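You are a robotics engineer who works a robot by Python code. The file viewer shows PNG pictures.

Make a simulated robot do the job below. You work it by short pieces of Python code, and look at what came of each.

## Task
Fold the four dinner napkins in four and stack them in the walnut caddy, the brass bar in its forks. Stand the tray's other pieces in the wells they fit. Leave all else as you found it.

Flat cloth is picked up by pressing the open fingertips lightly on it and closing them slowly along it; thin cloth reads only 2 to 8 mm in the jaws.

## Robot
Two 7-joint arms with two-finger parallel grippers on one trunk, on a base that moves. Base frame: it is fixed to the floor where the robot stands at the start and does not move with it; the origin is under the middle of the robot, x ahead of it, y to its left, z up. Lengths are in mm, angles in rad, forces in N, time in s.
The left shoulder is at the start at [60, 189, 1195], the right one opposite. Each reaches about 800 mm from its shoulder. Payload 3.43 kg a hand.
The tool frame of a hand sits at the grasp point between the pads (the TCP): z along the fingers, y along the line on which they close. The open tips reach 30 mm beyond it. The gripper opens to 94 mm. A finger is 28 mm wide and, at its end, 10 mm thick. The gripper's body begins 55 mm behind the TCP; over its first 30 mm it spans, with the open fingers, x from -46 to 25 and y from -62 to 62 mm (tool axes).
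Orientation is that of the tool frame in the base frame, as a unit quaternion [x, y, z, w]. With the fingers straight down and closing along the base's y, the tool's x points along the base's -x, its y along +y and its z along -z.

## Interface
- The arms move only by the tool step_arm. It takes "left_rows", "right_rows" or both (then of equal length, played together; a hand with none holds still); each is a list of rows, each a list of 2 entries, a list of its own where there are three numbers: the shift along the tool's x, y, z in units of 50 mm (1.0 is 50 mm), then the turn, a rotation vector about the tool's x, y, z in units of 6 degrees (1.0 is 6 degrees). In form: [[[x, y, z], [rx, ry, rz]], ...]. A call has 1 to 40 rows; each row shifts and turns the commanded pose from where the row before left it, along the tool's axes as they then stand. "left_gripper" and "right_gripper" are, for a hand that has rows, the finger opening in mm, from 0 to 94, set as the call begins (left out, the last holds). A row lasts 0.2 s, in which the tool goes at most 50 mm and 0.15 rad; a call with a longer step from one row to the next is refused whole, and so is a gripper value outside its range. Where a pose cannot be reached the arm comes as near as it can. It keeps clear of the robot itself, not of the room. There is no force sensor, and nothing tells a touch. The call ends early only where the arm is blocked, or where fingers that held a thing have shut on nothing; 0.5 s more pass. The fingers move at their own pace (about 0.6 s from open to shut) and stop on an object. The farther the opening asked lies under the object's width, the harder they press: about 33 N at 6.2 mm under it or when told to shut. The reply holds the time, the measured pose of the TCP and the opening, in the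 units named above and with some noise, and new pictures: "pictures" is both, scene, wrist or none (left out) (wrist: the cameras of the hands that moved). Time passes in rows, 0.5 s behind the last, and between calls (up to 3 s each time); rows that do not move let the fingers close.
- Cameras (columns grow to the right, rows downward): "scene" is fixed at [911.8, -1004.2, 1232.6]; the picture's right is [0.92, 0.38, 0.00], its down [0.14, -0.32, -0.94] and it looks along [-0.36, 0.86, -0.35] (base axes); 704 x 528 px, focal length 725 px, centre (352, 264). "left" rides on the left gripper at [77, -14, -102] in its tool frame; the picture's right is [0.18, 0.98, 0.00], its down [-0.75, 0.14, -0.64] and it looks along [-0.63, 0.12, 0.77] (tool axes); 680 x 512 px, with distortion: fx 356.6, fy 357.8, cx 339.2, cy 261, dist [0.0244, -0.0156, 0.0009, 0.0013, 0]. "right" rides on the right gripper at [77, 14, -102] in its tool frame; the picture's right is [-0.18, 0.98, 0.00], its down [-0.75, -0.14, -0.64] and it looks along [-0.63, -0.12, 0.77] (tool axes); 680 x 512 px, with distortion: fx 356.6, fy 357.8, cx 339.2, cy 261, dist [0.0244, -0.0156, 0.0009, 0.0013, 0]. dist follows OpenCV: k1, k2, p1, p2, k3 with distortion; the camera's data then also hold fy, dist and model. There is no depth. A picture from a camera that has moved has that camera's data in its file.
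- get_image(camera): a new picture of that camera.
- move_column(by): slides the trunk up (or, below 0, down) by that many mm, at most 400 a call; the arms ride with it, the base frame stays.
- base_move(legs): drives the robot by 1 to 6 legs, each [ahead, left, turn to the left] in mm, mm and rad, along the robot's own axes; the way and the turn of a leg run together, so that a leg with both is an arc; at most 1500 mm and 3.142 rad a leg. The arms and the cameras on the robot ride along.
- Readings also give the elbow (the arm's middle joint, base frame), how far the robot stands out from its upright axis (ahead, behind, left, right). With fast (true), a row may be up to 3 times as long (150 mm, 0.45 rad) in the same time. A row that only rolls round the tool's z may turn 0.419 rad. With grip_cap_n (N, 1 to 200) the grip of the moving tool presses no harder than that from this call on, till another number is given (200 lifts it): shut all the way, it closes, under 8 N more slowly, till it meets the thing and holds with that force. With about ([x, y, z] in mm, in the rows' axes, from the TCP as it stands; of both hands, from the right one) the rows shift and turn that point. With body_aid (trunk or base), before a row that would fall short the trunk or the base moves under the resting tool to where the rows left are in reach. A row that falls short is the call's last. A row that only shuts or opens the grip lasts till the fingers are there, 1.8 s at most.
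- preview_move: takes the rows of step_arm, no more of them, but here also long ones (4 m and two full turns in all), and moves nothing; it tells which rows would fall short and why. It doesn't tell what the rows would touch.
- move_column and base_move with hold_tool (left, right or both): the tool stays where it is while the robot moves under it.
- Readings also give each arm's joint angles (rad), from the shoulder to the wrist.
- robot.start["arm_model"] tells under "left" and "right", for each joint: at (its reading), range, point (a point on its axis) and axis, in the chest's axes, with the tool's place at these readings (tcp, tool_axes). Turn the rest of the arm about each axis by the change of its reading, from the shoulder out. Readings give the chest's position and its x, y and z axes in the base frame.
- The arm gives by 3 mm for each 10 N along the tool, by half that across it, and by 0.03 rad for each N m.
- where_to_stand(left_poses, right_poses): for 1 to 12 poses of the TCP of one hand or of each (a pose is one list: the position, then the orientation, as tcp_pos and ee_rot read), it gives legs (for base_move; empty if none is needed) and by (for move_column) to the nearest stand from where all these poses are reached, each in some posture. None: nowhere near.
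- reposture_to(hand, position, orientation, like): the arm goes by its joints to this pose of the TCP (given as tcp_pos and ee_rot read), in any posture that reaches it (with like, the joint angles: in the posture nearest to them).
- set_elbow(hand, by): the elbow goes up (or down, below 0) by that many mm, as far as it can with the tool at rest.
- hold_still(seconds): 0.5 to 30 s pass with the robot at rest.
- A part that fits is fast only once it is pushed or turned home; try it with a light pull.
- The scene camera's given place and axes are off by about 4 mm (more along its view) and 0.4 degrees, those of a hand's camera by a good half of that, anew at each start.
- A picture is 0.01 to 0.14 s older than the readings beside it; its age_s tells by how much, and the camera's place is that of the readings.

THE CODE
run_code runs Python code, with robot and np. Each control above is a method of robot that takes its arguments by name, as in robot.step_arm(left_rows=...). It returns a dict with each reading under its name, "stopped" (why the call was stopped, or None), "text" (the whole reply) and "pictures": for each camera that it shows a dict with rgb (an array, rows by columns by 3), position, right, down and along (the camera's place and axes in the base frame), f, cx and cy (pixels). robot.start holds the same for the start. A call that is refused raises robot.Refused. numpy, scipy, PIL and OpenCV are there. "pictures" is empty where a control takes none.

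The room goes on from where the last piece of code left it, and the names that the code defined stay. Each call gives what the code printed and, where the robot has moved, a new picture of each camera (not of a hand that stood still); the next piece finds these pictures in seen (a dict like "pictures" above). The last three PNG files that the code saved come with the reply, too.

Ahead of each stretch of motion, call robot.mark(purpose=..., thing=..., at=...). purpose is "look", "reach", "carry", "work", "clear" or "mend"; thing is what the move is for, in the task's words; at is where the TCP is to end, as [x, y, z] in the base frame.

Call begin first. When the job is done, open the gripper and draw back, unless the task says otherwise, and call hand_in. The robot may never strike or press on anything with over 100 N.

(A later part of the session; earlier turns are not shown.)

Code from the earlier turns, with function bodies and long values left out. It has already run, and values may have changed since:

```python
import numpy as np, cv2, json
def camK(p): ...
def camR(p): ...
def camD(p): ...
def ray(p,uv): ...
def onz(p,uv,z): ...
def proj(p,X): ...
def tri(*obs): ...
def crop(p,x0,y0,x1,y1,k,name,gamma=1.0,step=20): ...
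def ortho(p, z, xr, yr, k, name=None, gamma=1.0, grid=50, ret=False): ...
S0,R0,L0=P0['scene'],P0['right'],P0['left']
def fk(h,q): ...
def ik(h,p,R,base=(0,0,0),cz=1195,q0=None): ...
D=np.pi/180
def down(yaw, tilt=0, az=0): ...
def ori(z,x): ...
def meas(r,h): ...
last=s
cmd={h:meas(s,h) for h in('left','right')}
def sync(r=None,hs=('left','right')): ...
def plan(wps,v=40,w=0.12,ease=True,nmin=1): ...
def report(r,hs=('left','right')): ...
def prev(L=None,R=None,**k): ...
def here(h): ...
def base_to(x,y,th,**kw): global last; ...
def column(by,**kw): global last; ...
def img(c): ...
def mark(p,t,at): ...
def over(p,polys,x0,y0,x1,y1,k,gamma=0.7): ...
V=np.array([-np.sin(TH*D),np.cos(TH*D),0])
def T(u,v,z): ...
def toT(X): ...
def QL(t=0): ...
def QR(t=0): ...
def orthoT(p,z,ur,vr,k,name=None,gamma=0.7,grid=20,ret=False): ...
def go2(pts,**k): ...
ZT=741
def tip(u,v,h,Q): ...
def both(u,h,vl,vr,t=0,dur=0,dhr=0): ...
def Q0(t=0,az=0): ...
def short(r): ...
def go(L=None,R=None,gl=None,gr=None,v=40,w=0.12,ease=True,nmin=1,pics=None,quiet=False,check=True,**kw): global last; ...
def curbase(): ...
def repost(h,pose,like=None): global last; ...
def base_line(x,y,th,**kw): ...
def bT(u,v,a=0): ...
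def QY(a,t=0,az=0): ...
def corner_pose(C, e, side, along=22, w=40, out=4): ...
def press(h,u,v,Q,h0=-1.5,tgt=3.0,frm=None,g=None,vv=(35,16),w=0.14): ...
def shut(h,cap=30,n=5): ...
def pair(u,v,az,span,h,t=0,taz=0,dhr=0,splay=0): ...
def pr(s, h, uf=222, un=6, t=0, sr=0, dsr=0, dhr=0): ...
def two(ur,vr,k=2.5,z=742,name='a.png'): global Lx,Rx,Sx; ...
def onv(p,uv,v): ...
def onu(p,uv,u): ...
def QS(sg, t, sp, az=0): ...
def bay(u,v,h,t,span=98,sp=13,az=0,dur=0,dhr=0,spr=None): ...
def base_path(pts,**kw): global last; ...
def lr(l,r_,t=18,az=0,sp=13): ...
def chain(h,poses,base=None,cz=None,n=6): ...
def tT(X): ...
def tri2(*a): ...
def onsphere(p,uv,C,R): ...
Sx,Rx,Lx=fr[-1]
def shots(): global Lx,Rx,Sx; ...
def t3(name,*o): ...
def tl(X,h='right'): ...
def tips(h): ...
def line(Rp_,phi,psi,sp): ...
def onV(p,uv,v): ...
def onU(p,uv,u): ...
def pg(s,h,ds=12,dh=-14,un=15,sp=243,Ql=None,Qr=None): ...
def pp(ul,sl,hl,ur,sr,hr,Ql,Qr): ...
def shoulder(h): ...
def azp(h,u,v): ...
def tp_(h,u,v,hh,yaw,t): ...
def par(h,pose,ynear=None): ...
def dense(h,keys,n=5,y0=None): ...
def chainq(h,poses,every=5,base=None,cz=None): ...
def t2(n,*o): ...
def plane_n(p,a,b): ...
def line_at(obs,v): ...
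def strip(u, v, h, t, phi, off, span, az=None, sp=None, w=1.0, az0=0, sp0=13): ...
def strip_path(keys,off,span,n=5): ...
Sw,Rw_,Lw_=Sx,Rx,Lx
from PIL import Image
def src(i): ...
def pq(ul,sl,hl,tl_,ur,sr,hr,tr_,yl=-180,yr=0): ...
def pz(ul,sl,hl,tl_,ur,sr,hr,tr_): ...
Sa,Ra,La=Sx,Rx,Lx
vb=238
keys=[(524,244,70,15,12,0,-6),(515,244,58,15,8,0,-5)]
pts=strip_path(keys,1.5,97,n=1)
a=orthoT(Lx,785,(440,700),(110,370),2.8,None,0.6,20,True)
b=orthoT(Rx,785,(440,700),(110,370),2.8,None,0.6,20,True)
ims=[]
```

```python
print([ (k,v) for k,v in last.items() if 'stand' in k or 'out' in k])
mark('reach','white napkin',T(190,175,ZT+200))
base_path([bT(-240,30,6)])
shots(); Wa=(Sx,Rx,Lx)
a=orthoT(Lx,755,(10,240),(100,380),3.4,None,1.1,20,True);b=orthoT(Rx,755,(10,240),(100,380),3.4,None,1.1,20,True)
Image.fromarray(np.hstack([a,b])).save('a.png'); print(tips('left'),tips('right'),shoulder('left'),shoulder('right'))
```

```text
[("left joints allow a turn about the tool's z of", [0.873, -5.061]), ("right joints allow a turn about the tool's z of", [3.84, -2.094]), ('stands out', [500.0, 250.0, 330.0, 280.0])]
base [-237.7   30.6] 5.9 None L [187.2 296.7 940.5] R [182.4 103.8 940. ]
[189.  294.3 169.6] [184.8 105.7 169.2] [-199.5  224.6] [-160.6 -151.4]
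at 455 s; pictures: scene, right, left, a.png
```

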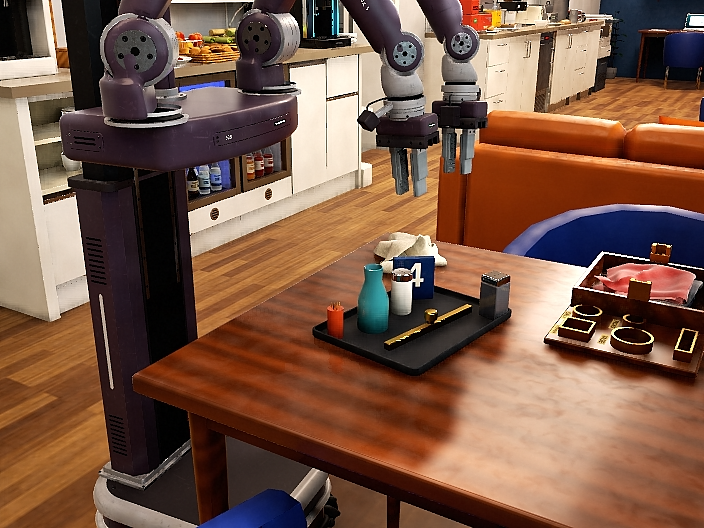

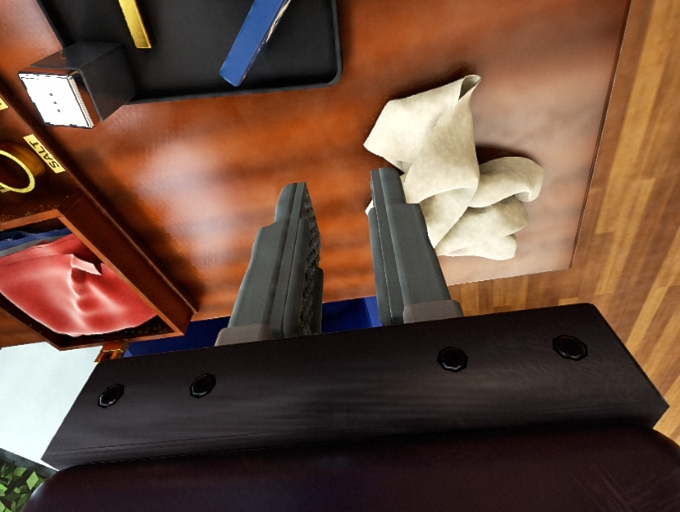

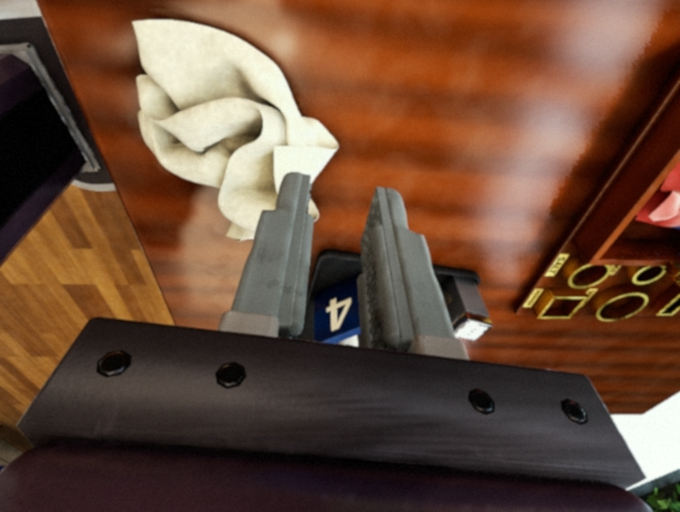

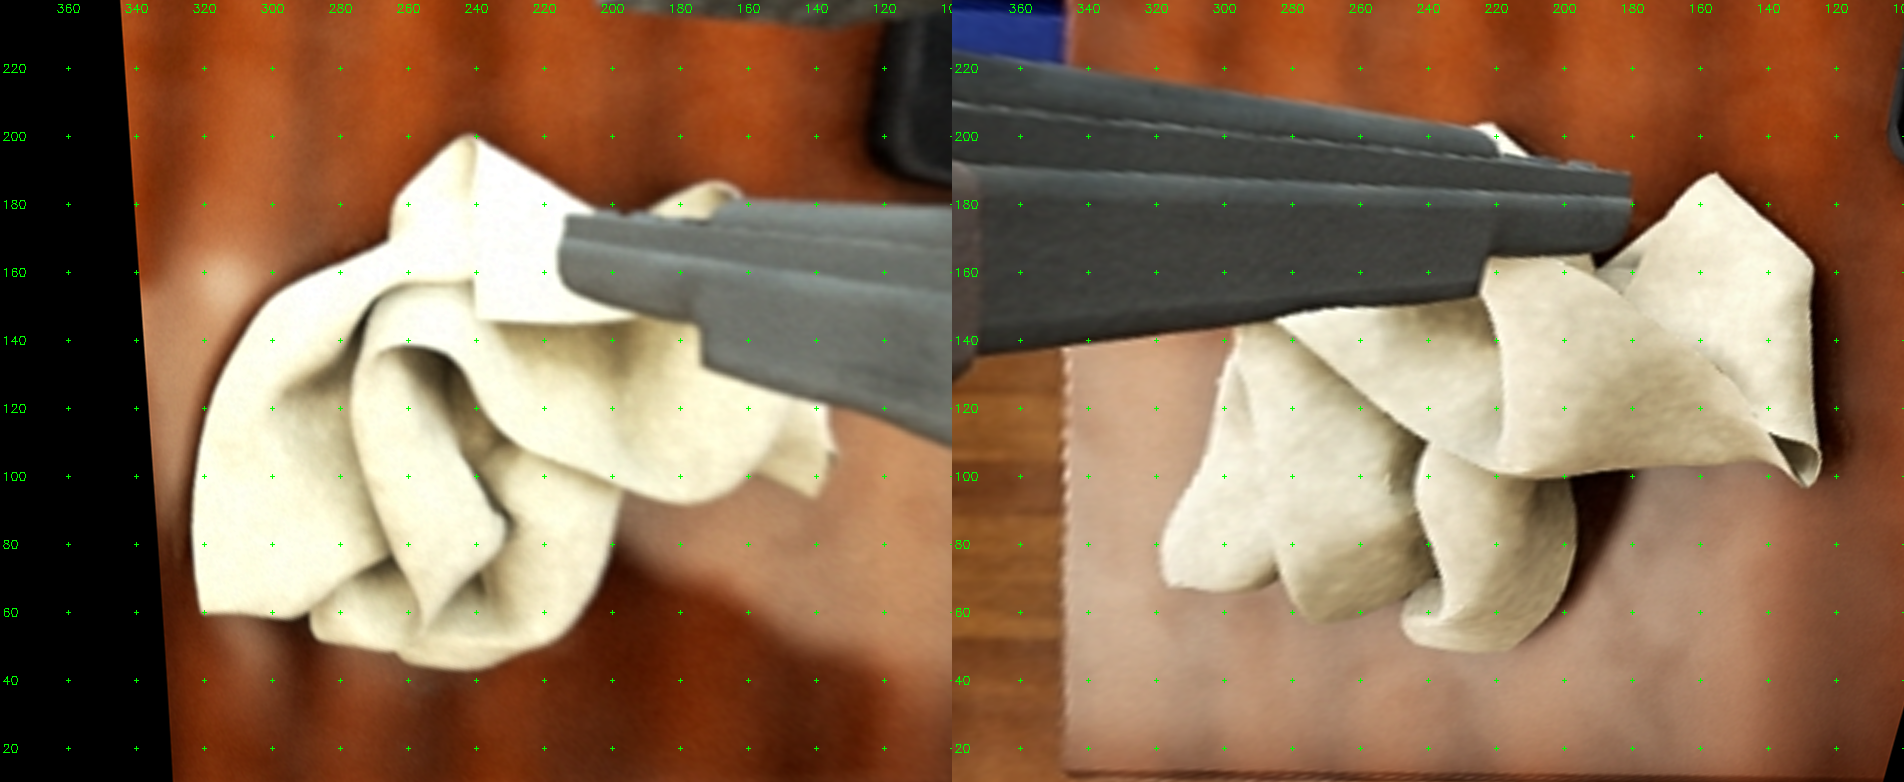

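```python
crop(Lx,110,0,360,260,4.5,'a.png',2.0,20)
crop(Rx,340,60,570,280,5,'b.png',1.6,20)
print(L0['rgb'].shape, proj(L0,T(120,240,760)))
x,y=proj(L0,T(120,240,760))[0].astype(int); crop(L0,max(0,x-140),max(0,y-110),min(680,x+140),y+110,4.5,'c.png',1.6,20)
```

```text
(512, 680, 3) [[462.3 170.2]]
at 455 s; pictures: a.png, b.png, c.png
```

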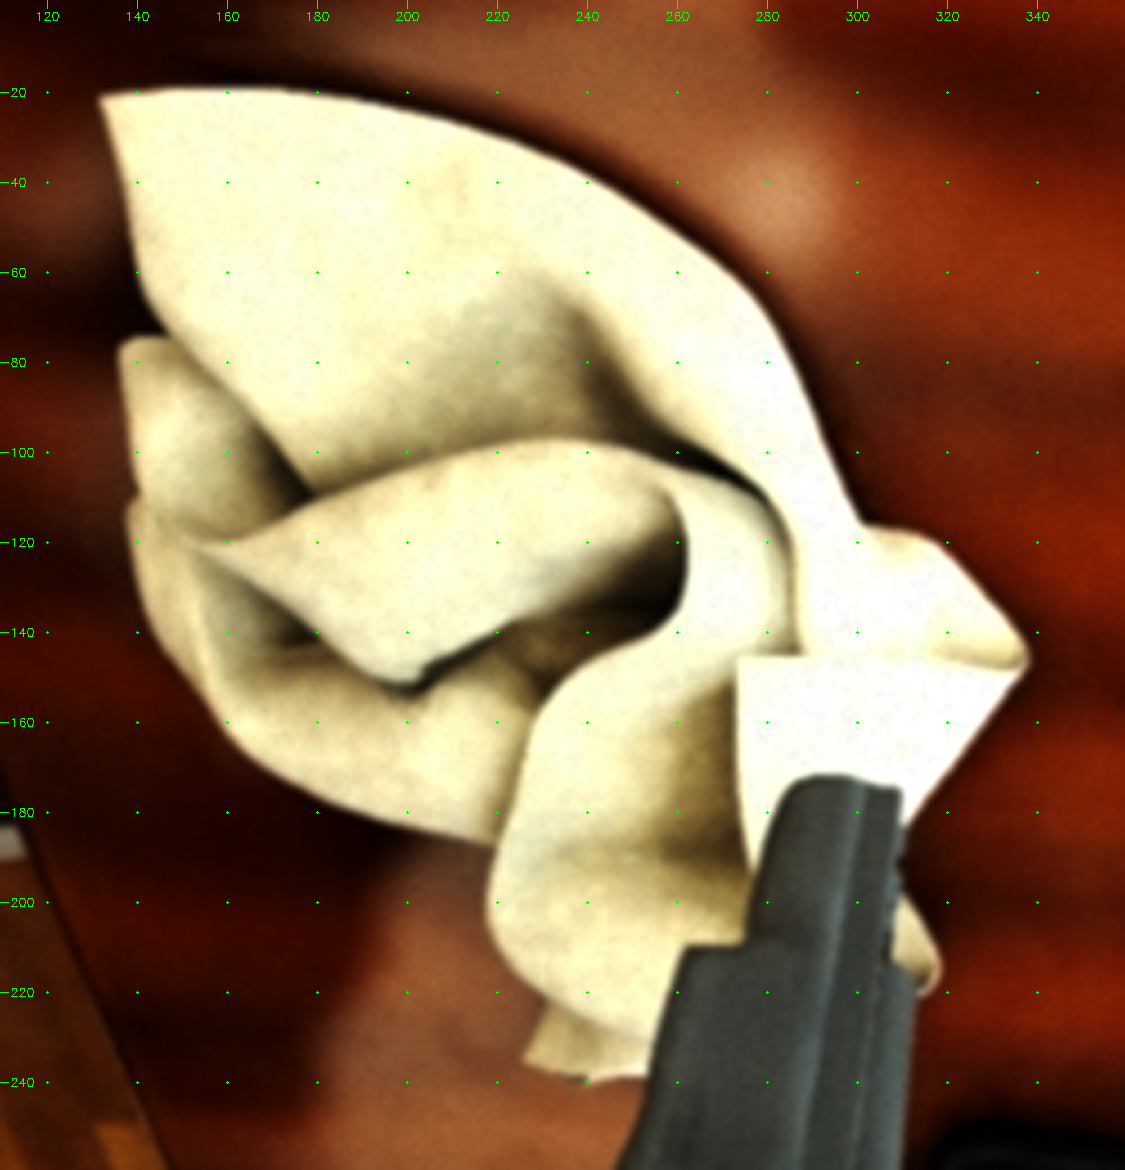

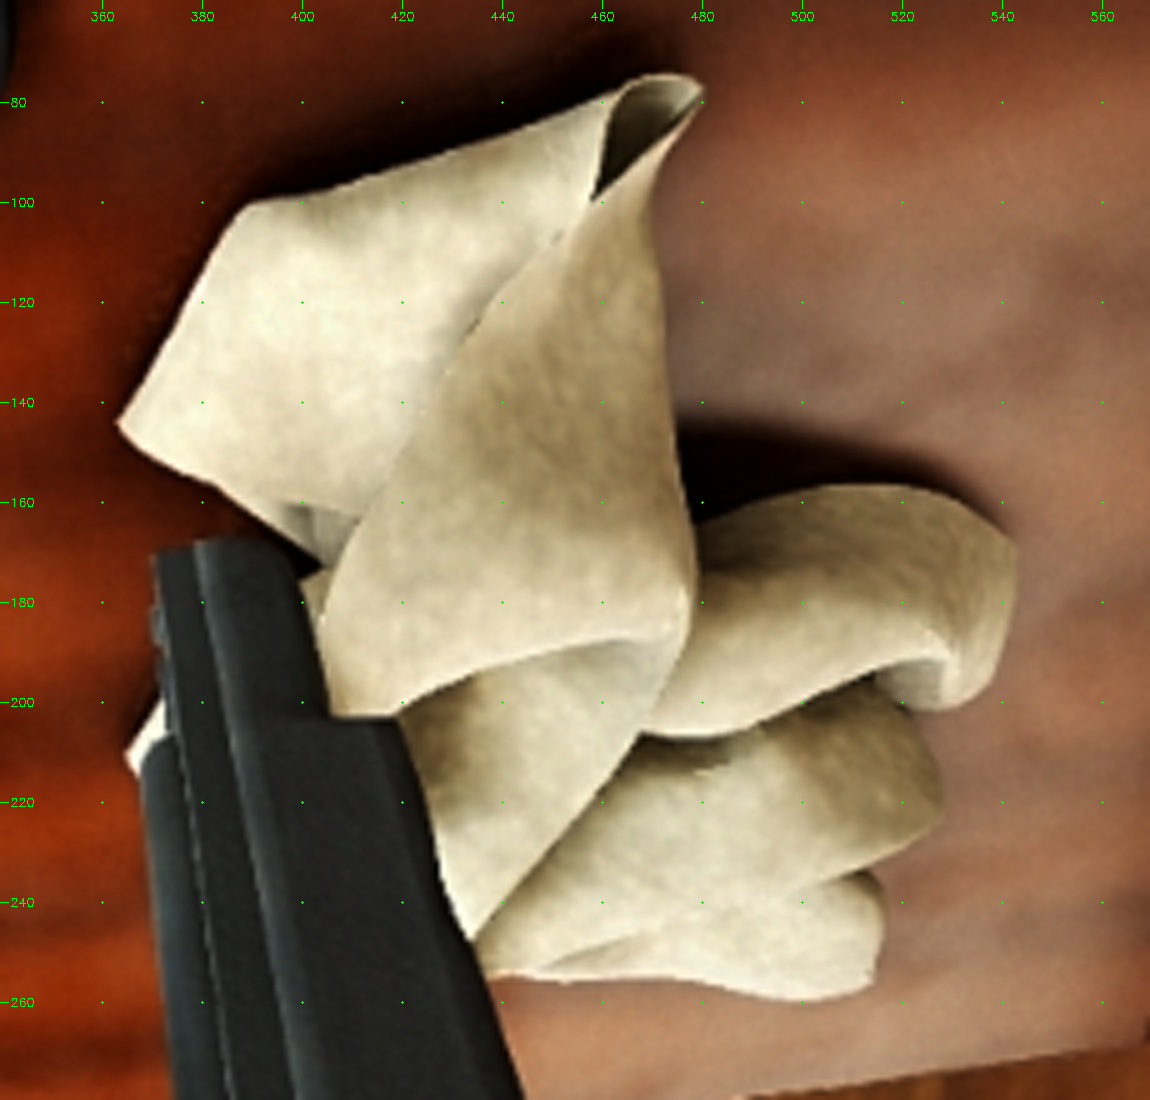

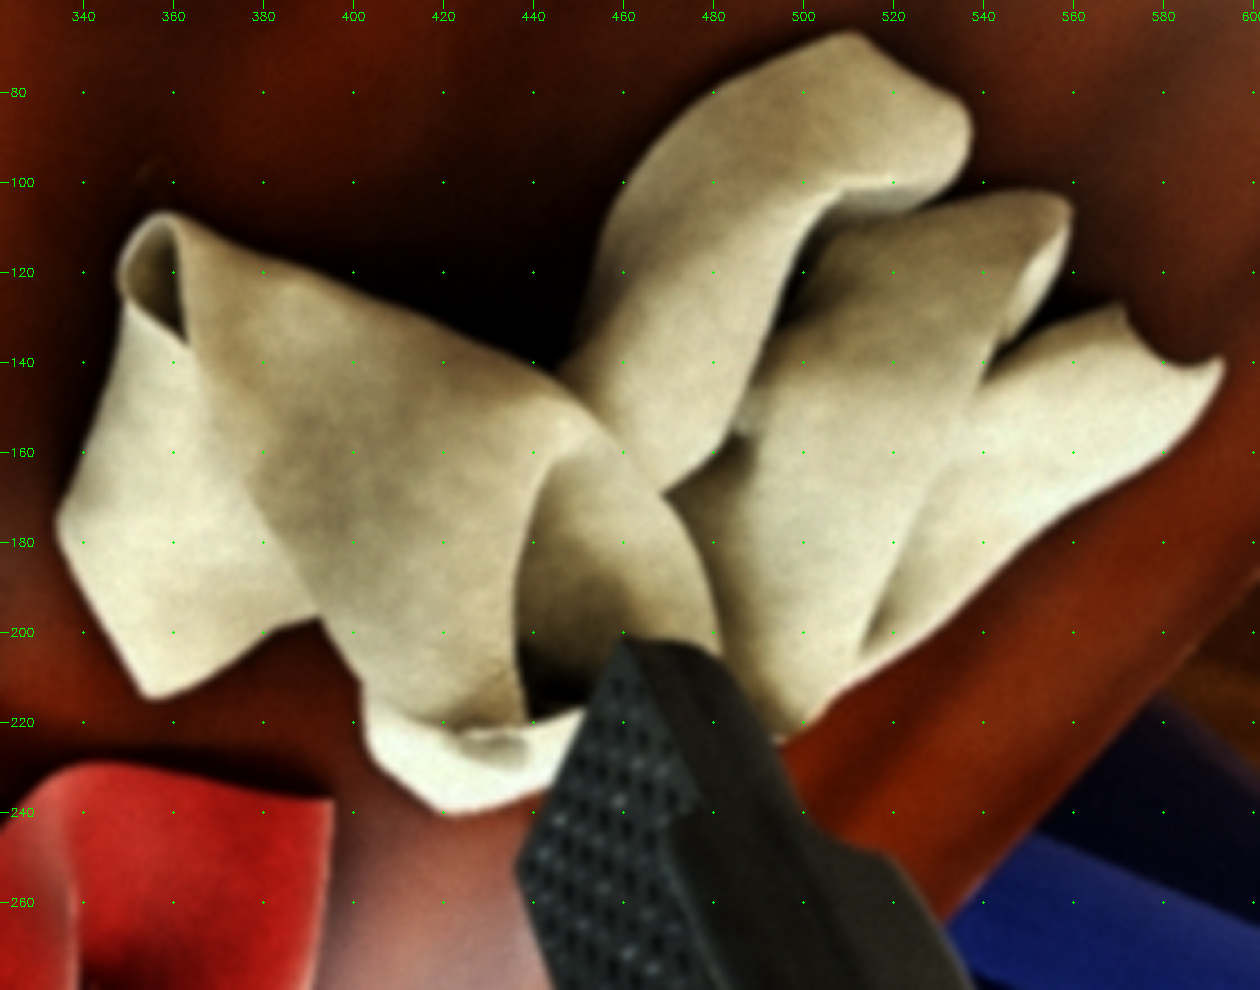

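```python
x,y=proj(Rw_,T(160,240,770))[0].astype(int); print(x,y); crop(Rw_,max(0,x-70),max(0,y-60),min(680,x+70),y+70,8,'a.png',2.0,10)
x,y=proj(Lw_,T(160,220,770))[0].astype(int); print(x,y); crop(Lw_,max(0,x-70),max(0,y-60),min(680,x+70),y+70,8,'b.png',2.0,10)
W1=t2('W1',(Lx,(132,21)),(L0,(593,140))); t2('W1',(Lx,(132,21)),(Rx,(514,256)))
t2('W1b',(Lx,(141,63)),(L0,(570,127)))
t2('apex',(Lx,(338,146)),(L0,(421,240))); t2('apex',(Lx,(338,146)),(Rx,(365,210)))
for h in(20,30,40,50,60):
    X=onz(Lx,(274,146),ZT+h); print(h,tT(X),proj(Rw_,X),proj(Sa,X),proj(L0,X),proj(Lw_,X))
```

```text
341 52
334 21
W1 [ 64.  322.3  21.6] [0.8, 0.8]
W1 [ 63.  320.4  11.5] [3.7, 3.7]
W1b [ 61.8 298.1  21.1] [0.5, 0.5]
apex [199.6 242.9  14.9] [0.4, 0.4]
apex [204.1 233.3  -3.3] [2.4, 2.4]
20 [147.4 242.6  20. ] [[355.4  50. ]] [[423.1 249.8]] [[448.6 198.9]] [[324.2  -7.8]]
30 [148.4 247.7  30. ] [[352.9  59.5]] [[424.9 244.3]] [[455.9 207.4]] [[328.4  -9.7]]
40 [149.4 252.8  40. ] [[350.4  69. ]] [[426.6 238.8]] [[463.6 216.3]] [[332.8 -11.7]]
50 [150.4 257.9  50. ] [[348.   78.5]] [[428.4 233.3]] [[471.5 225.5]] [[337.4 -13.9]]
60 [151.4 263.1  60. ] [[345.5  88.1]] [[430.2 227.8]] [[479.8 235.1]] [[342.3 -16.1]]
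at 455 s; pictures: a.png, b.png
```

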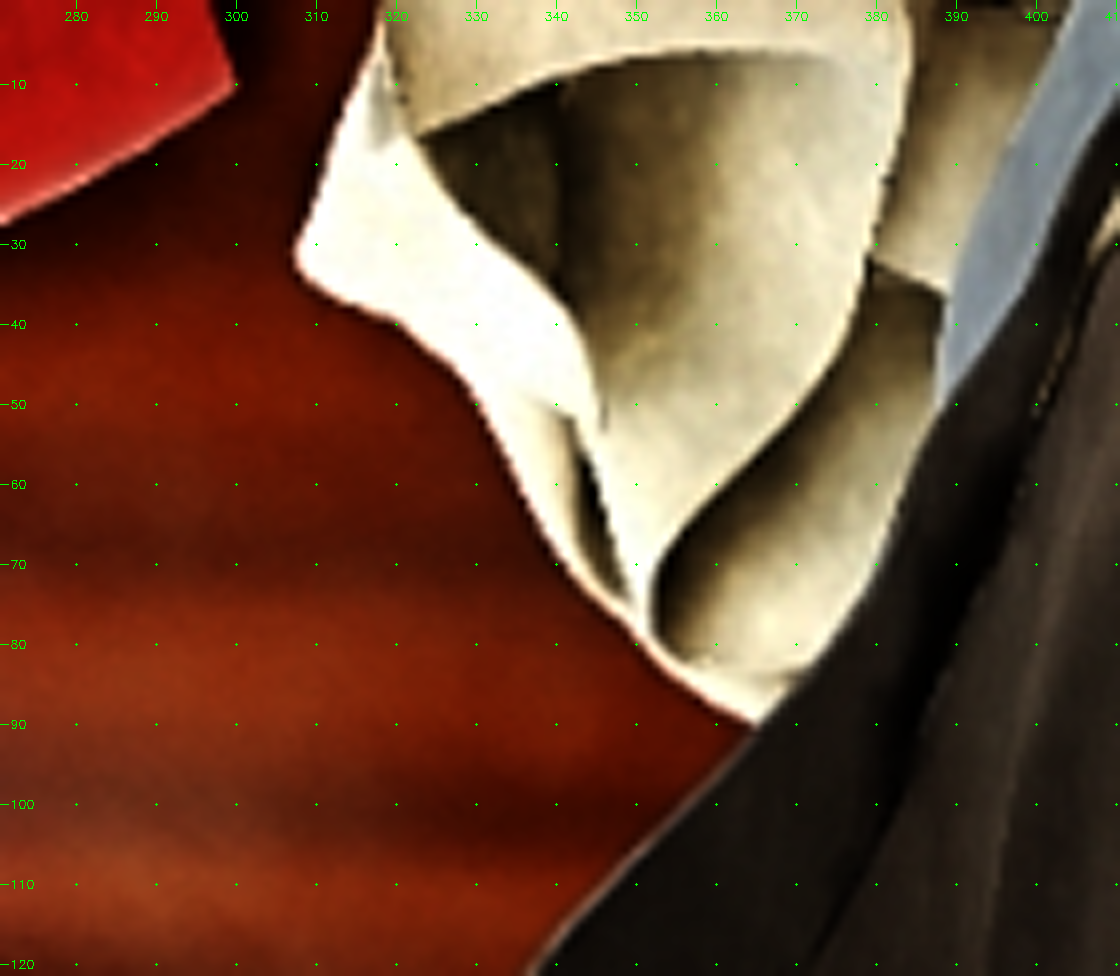

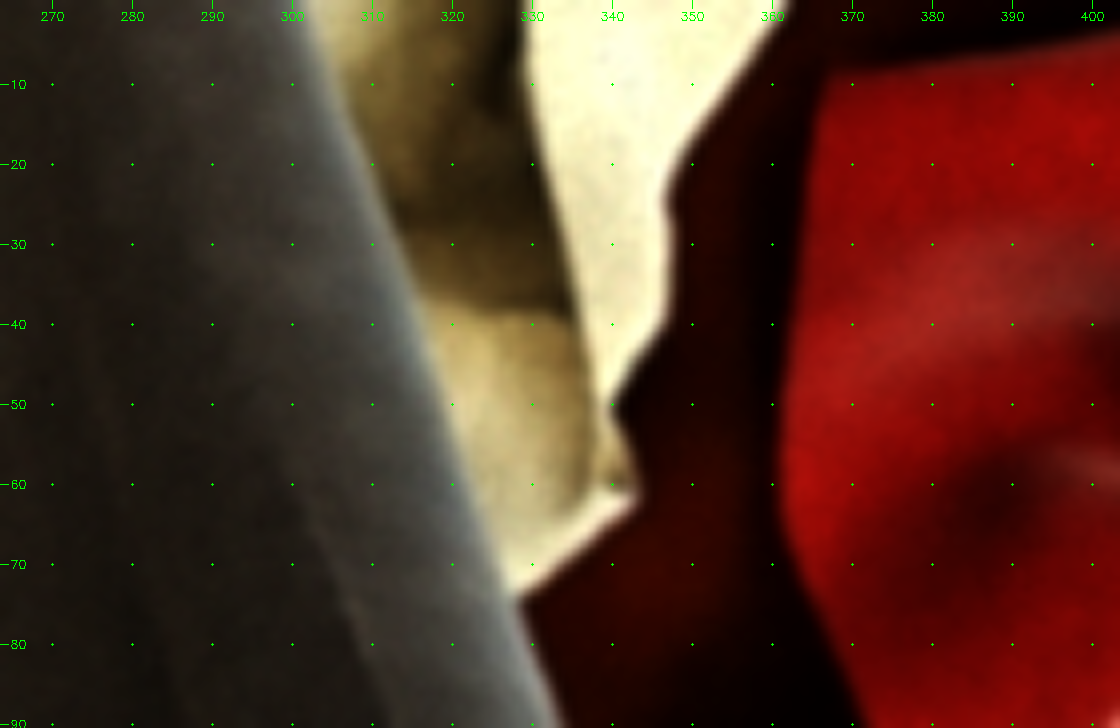

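```python
mark('reach','white napkin',T(160,235,ZT+60))
base_path([bT(-298,46,45)])
print(tips('left'),tips('right'),shoulder('left'),shoulder('right'))
print(np.round(par('left',cmd['left'],-60)),np.round(par('right',cmd['right'],120)))
shots(); Wb=(Sx,Rx,Lx)
```

```text
base [-302.1   46.7] 45.0 None L [-134.5  519.6  941. ] R [-17.3 366.4 940.8]
[-131.6  519.   170.1] [-16.7 369.4 170. ] [-394.7  221.4] [-127.5  -46. ]
[-132.  519.  170.  -57.    6.  -60.] [-17. 369. 170. 123.   6.   3.]
at 457 s; pictures: scene, right, left
```

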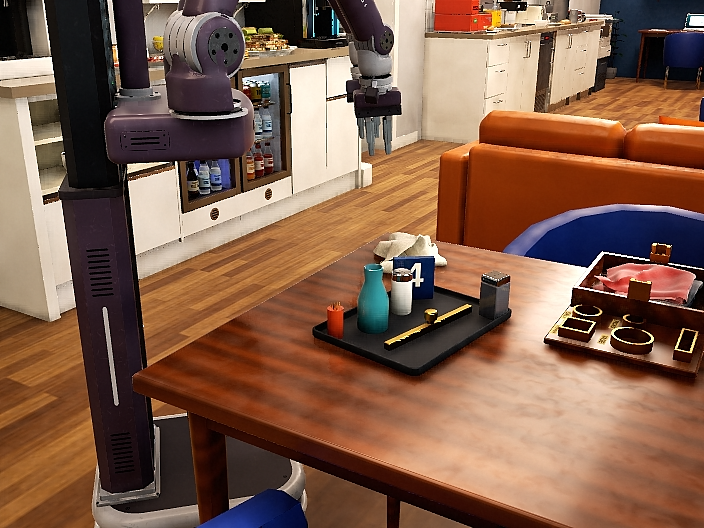

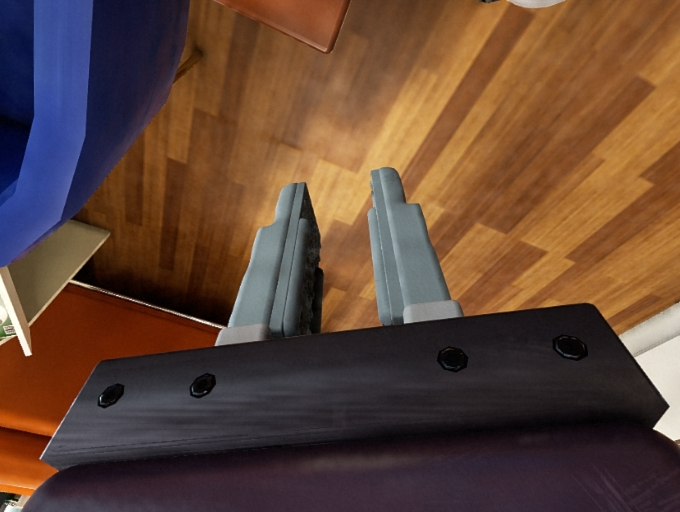

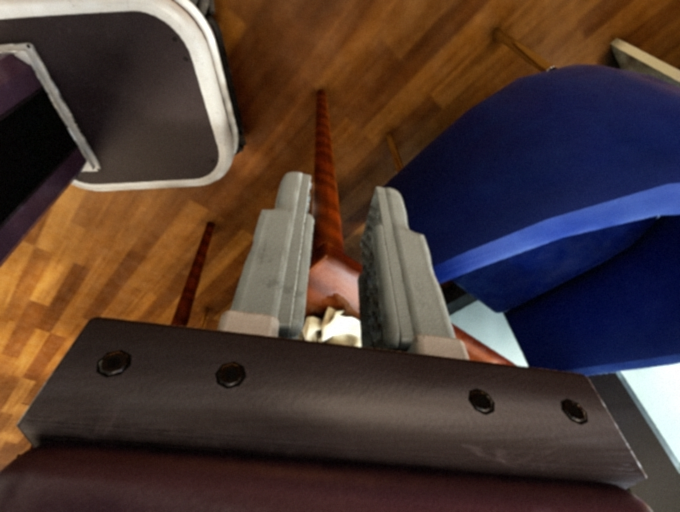

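```python
Qw2=QY(90,40,5)
Rw=[tip(50,290,150,QY(108,18,40)),tip(118,230,92,Qw2)]
Lw=[tip(-70,440,140,QY(-30,3,20)),tip(-25,385,110,QY(0))]
chainq('right',Rw+[tip(170,232,27,Qw2)],1);chainq('left',Lw+[tip(75,315,0,QY(0))],1)
mark('reach','white napkin',tip(170,232,27,Qw2)[0])
r=go(L=Lw,R=Rw,gl=30,gr=30,v=35,w=0.13)
shots(); Wc=(Sx,Rx,Lx)
crop(Rx,200,20,560,320,3.5,'a.png',1.6,20)
```

```text
right 0 0.0 [-0.39, -0.09, 1.32, 1.38, -0.52, 0.29, -0.24]
right 1 0.0 [-0.44, 0.05, 1.63, 1.15, -1.6, 0.62, 1.15]
right 2 0.0 [-0.28, 0.41, 1.61, 0.83, -1.8, 0.58, 1.2]
left 0 0.0 [-0.18, 0.41, 0.69, 1.54, 0.03, 0.44, -1.15]
left 1 0.0 [-0.37, 0.56, 0.66, 1.42, 0.0, 0.5, -0.42]
left 2 0.0 [-0.59, 1.12, 0.47, 0.97, 0.0, 0.58, -0.2]
left pos [375.4 444.  881.6] err [-0.4  0.2  0.6] aerr 0.006 grip 30.3 q [-0.363, 0.56, 0.606, 1.504, 0.005, 0.469, -0.428]
right pos [477.  271.2 856.4] err [-0.  -0.5  0.4] aerr 0.004 grip 30.3 q [-0.457, 0.014, 1.635, 1.171, -1.585, 0.63, 1.152]
at 460 s; pictures: scene, right, left, a.png
```

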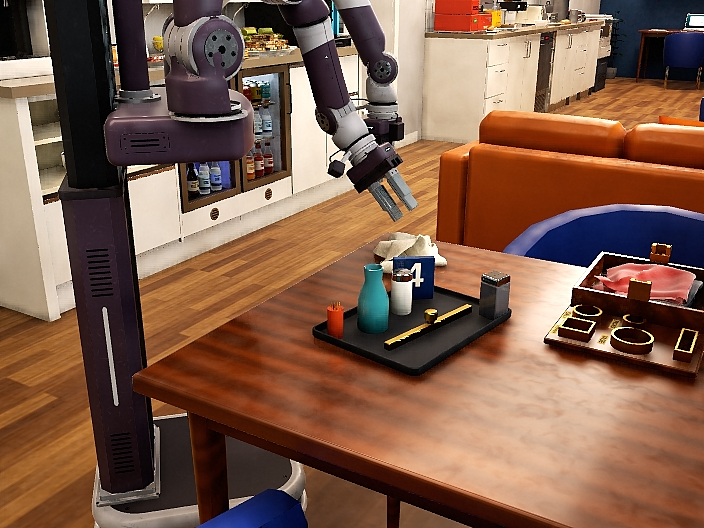

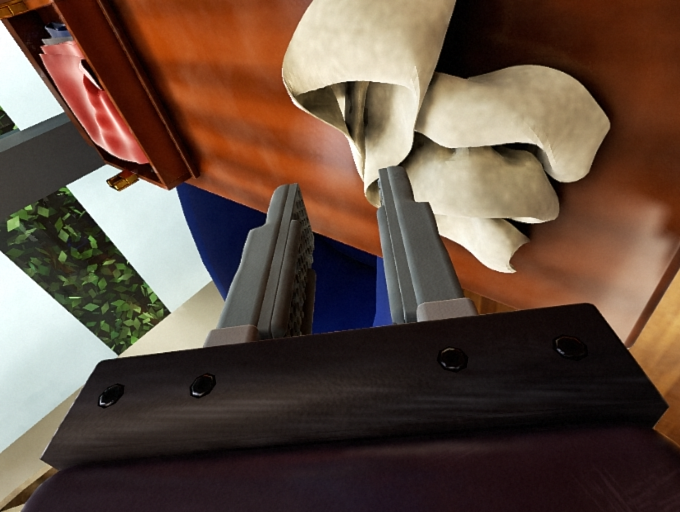

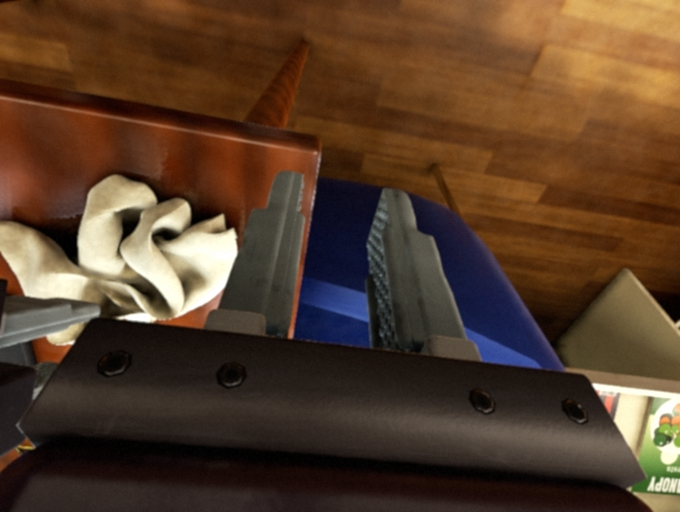

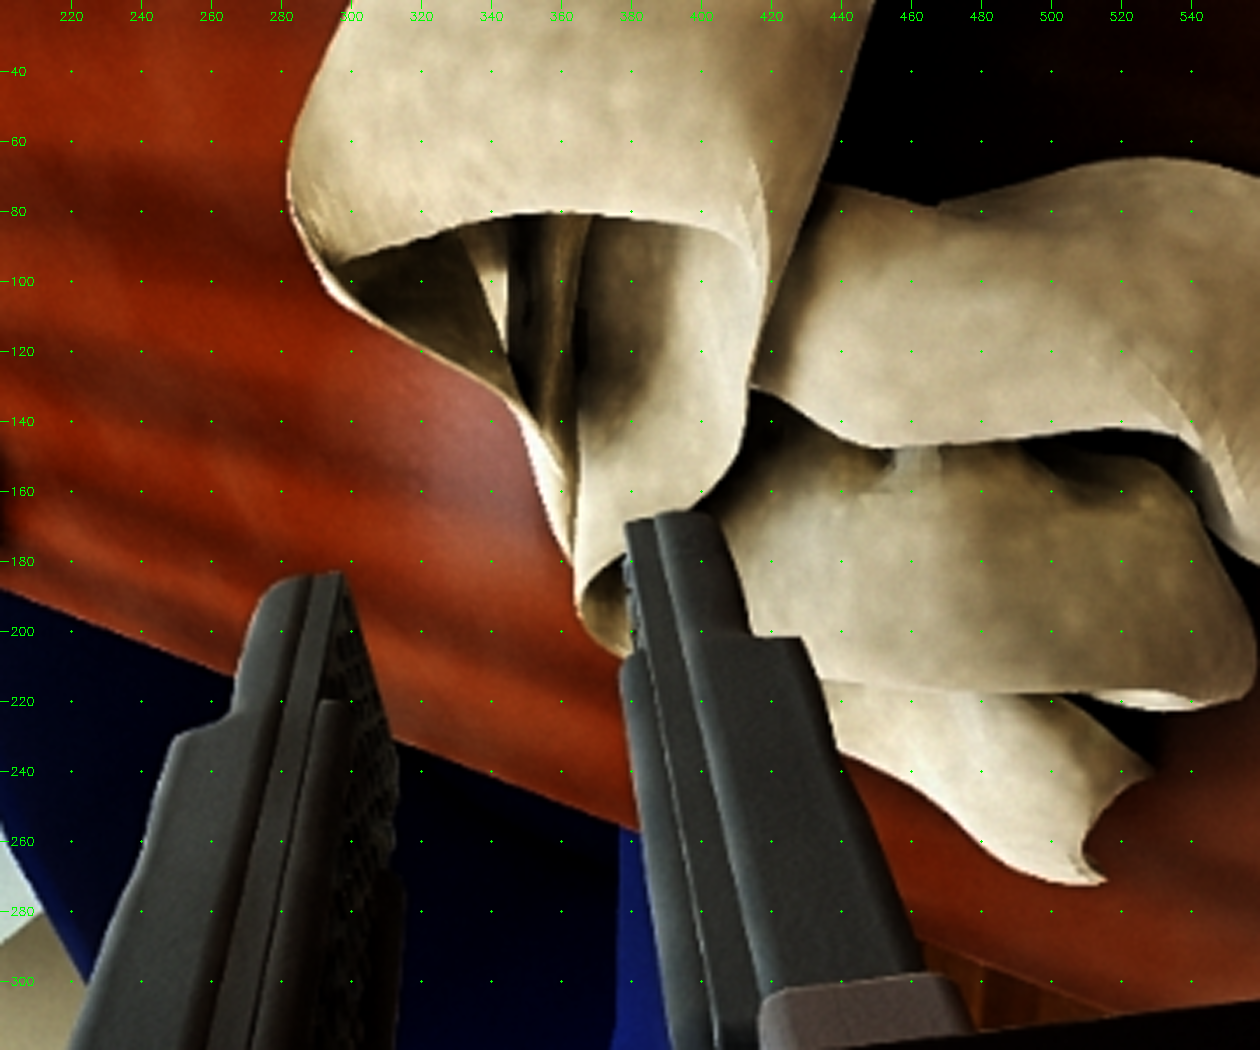

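```python
t2('tip',(Rw_,(346,53)),(Rx,(363,178)))
t2('tipL',(Wa[2],(274,146)),(Rx,(363,178)))
t2('kink',(Rw_,(342,38)),(Rx,(345,133)))
t2('e',(Rw_,(322,16)),(Rx,(298,107)))
for uv in[(345,133),(320,120),(298,107),(285,85),(354,155)]:
    print(uv)
    for h in(25,35,45,55):
        X=onz(Rx,uv,ZT+h); print('  ',tT(X),proj(Rw_,X)[0],proj(Wa[2],X+8*V)[0],proj(Sa,X)[0])
t2('roof',(Rx,(360,80)),(Wa[1],(440,190)))
t2('rim',(Rx,(410,150)),(Rw_,(377,42)))
crop(Lx,40,150,260,350,5,'b.png',1.6,20)
```

```text
tip [147.  241.2  44.7] [7.7, 7.7]
tipL [149.3 252.9  39.8] [0.2, 0.2]
kink [152.3 221.9  43.7] [1.8, 1.8]
e [162.9 198.2  60.8] [5.1, 5.1]
(345, 133)
   [170.1 234.9  25. ] [333.4  45.9] [301.9 150. ] [432.2 250.5]
   [160.6 229.   35. ] [338.4  43.9] [289.6 162.4] [426.6 245.6]
   [151.1 223.   45. ] [343.6  41.8] [277.  175.1] [420.9 240.7]
   [141.6 217.1  55. ] [349.3  39.6] [264.1 188.2] [415.2 235.8]
(320, 120)
   [188.9 228.6  25. ] [316.2  40.7] [324.7 158.1] [439.9 253.1]
   [178.2 223.1  35. ] [321.7  38.9] [311.5 169.9] [433.7 248.1]
   [167.4 217.6  45. ] [327.5  37. ] [297.9 181.9] [427.5 243. ]
   [156.7 212.1  55. ] [333.9  35. ] [284.  194.4] [421.3 237.8]
(298, 107)
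   [206.  221.8  25. ] [300.3  34.9] [344.5 166.4] [446.7 255.7]
   [194.2 216.8  35. ] [306.3  33.3] [330.6 177.5] [440.1 250.4]
   [182.3 211.7  45. ] [312.8  31.6] [316.2 188.9] [433.4 245.1]
   [170.5 206.6  55. ] [319.7  29.8] [301.4 200.7] [426.7 239.8]
(285, 85)
   [212.4 208.7  25. ] [291.7  21.8] [350.4 180.3] [447.  258.4]
   [200.1 204.5  35. ] [298.2  20.6] [336.6 190.4] [440.3 252.9]
   [187.8 200.3  45. ] [305.1  19.4] [322.3 200.8] [433.6 247.4]
   [175.6 196.1  55. ] [312.5  18. ] [307.6 211.6] [426.8 241.8]
(354, 155)
   [166.2 248.8  25. ] [338.9  59. ] [297.  133.1] [433.4 248.1]
   [157. 242.  35.] [343.5  56.7] [284.6 146.8] [427.7 243.4]
   [147.7 235.2  45. ] [348.4  54.2] [271.9 160.9] [422.1 238.7]
   [138.5 228.3  55. ] [353.8  51.5] [258.9 175.3] [416.3 234. ]
roof [135.3 195.6  44.5] [0.8, 0.8]
rim [117.9 230.4  36.5] [1.6, 1.6]
at 460 s; pictures: b.png
```

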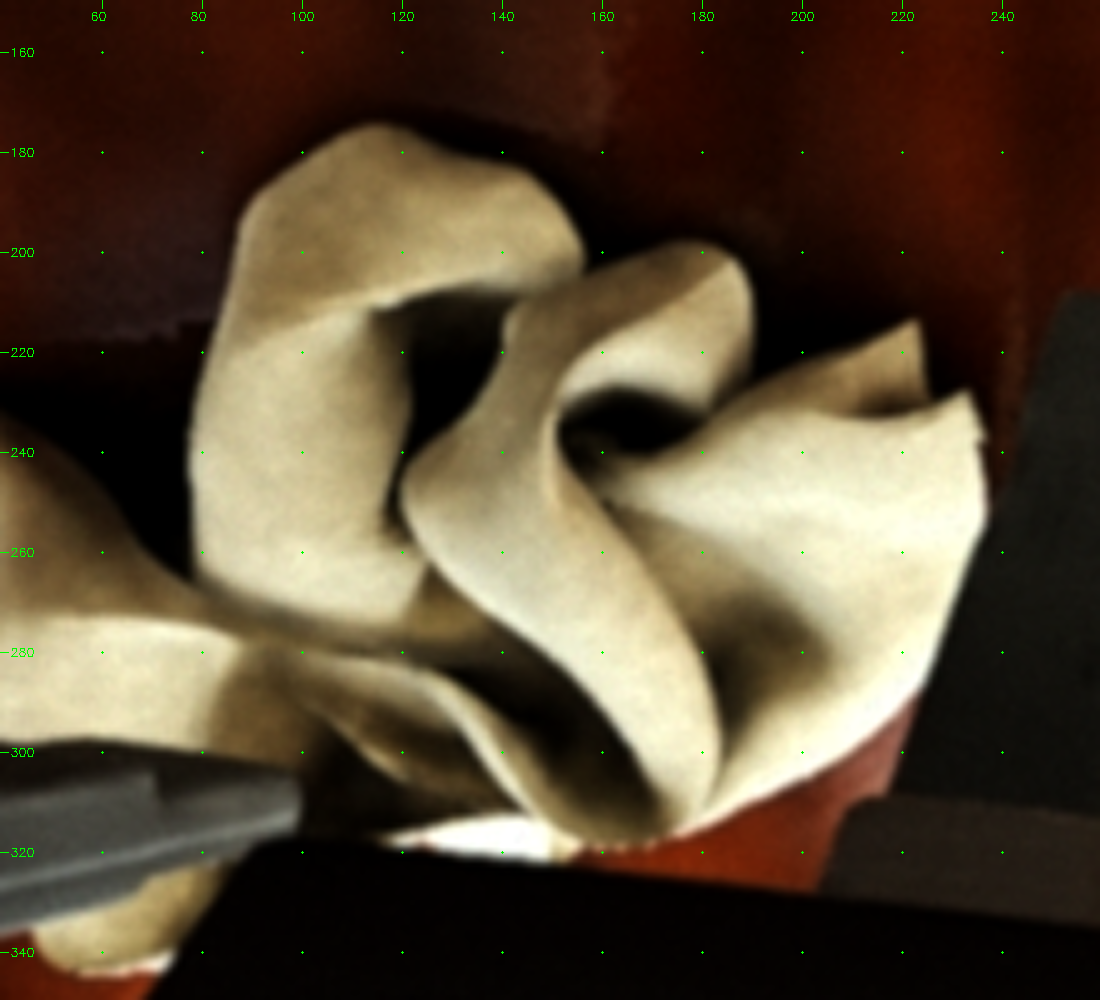

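```python
Qw2=QY(90,38,3); C=np.array([166.5,231,29]); ax=np.array([np.sin(38*D),0.03,-np.cos(38*D)])
mark('reach','white napkin',tip(*C,Qw2)[0])
r=go(R=[tip(*(C-48*ax),Qw2),tip(*C,Qw2)],v=[22,14])
shots()
crop(Rx,220,60,520,300,4,'a.png',1.4,20)
```

```text
right pos [526.  266.9 793.2] err [-0.1  0.2 -0.4] aerr 0.001 grip 30.3 q [-0.295, 0.435, 1.459, 1.005, -1.799, 0.571, 1.237]
at 462 s; pictures: scene, right, a.png
```

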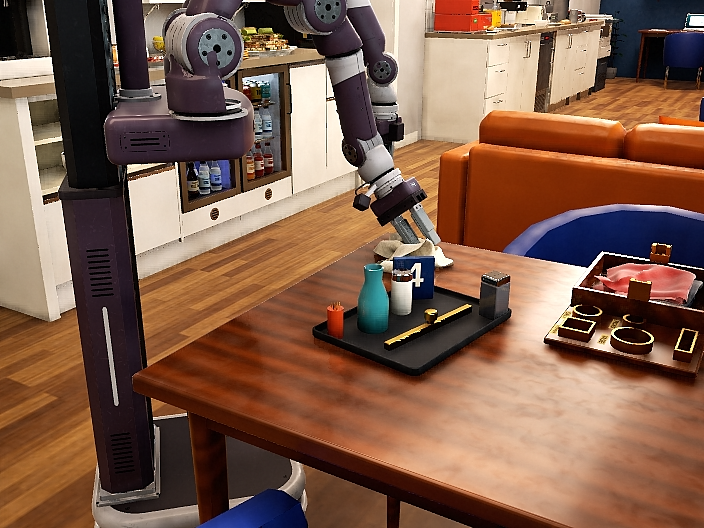

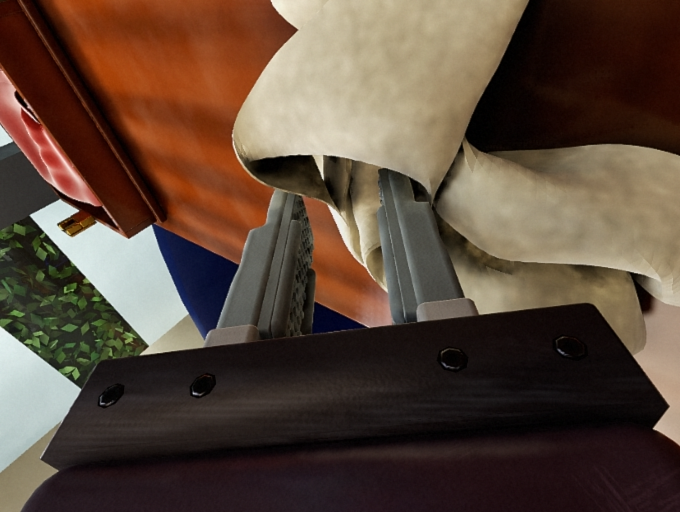

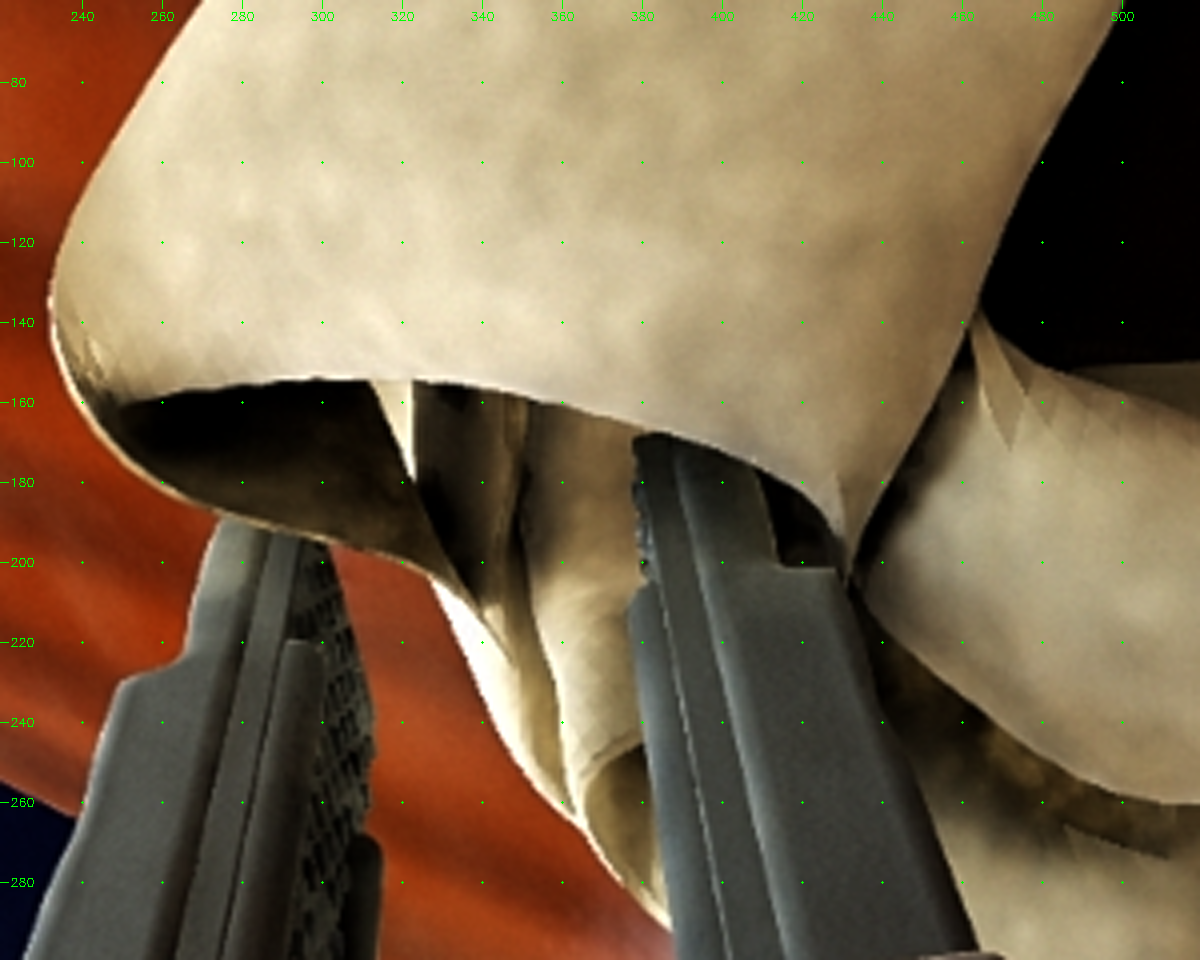

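```python
X=t2('tip',(Wa[2],(274,146)),(Rx,(348,226))); print(tl(X-8*V))
for uv in[(360,160),(362,170),(358,150)]:
    X=t2('tip',(Wc[1],uv),(Rx,(348,226))); print(tl(X))
X=t2('kink',(Wc[1],(345,133)),(Rx,(326,203))); print(tl(X))
X=t2('wall',(Wc[1],(365,190)),(Rx,(364,255))); print(tl(X))
crop(Wc[1],310,70,410,210,8,'a.png',1.4,10)
Lx=img('left'); crop(Lx,40,200,260,350,5,'b.png',1.6,20)
```

```text
tip [154.7 242.2  29.7] [8.0, 8.0]
[-3.3  8.9 -7.7]
tip [193.7 274.1  -6.3] [2.7, 2.7]
[-41.7   0.8  45.9]
tip [225.8 308.5 -40.9] [3.6, 3.6]
[-74.6  -2.9  94. ]
tip [170.9 249.7  18.3] [2.0, 2.0]
[-18.3   3.3  11.7]
kink [178.8 237.9  20. ] [3.0, 3.0]
[-6.5 -4.1 14.9]
wall [200.6 309.8 -18.1] [0.6, 0.6]
[-76.9   3.   60.6]
at 462 s; pictures: a.png, b.png
```

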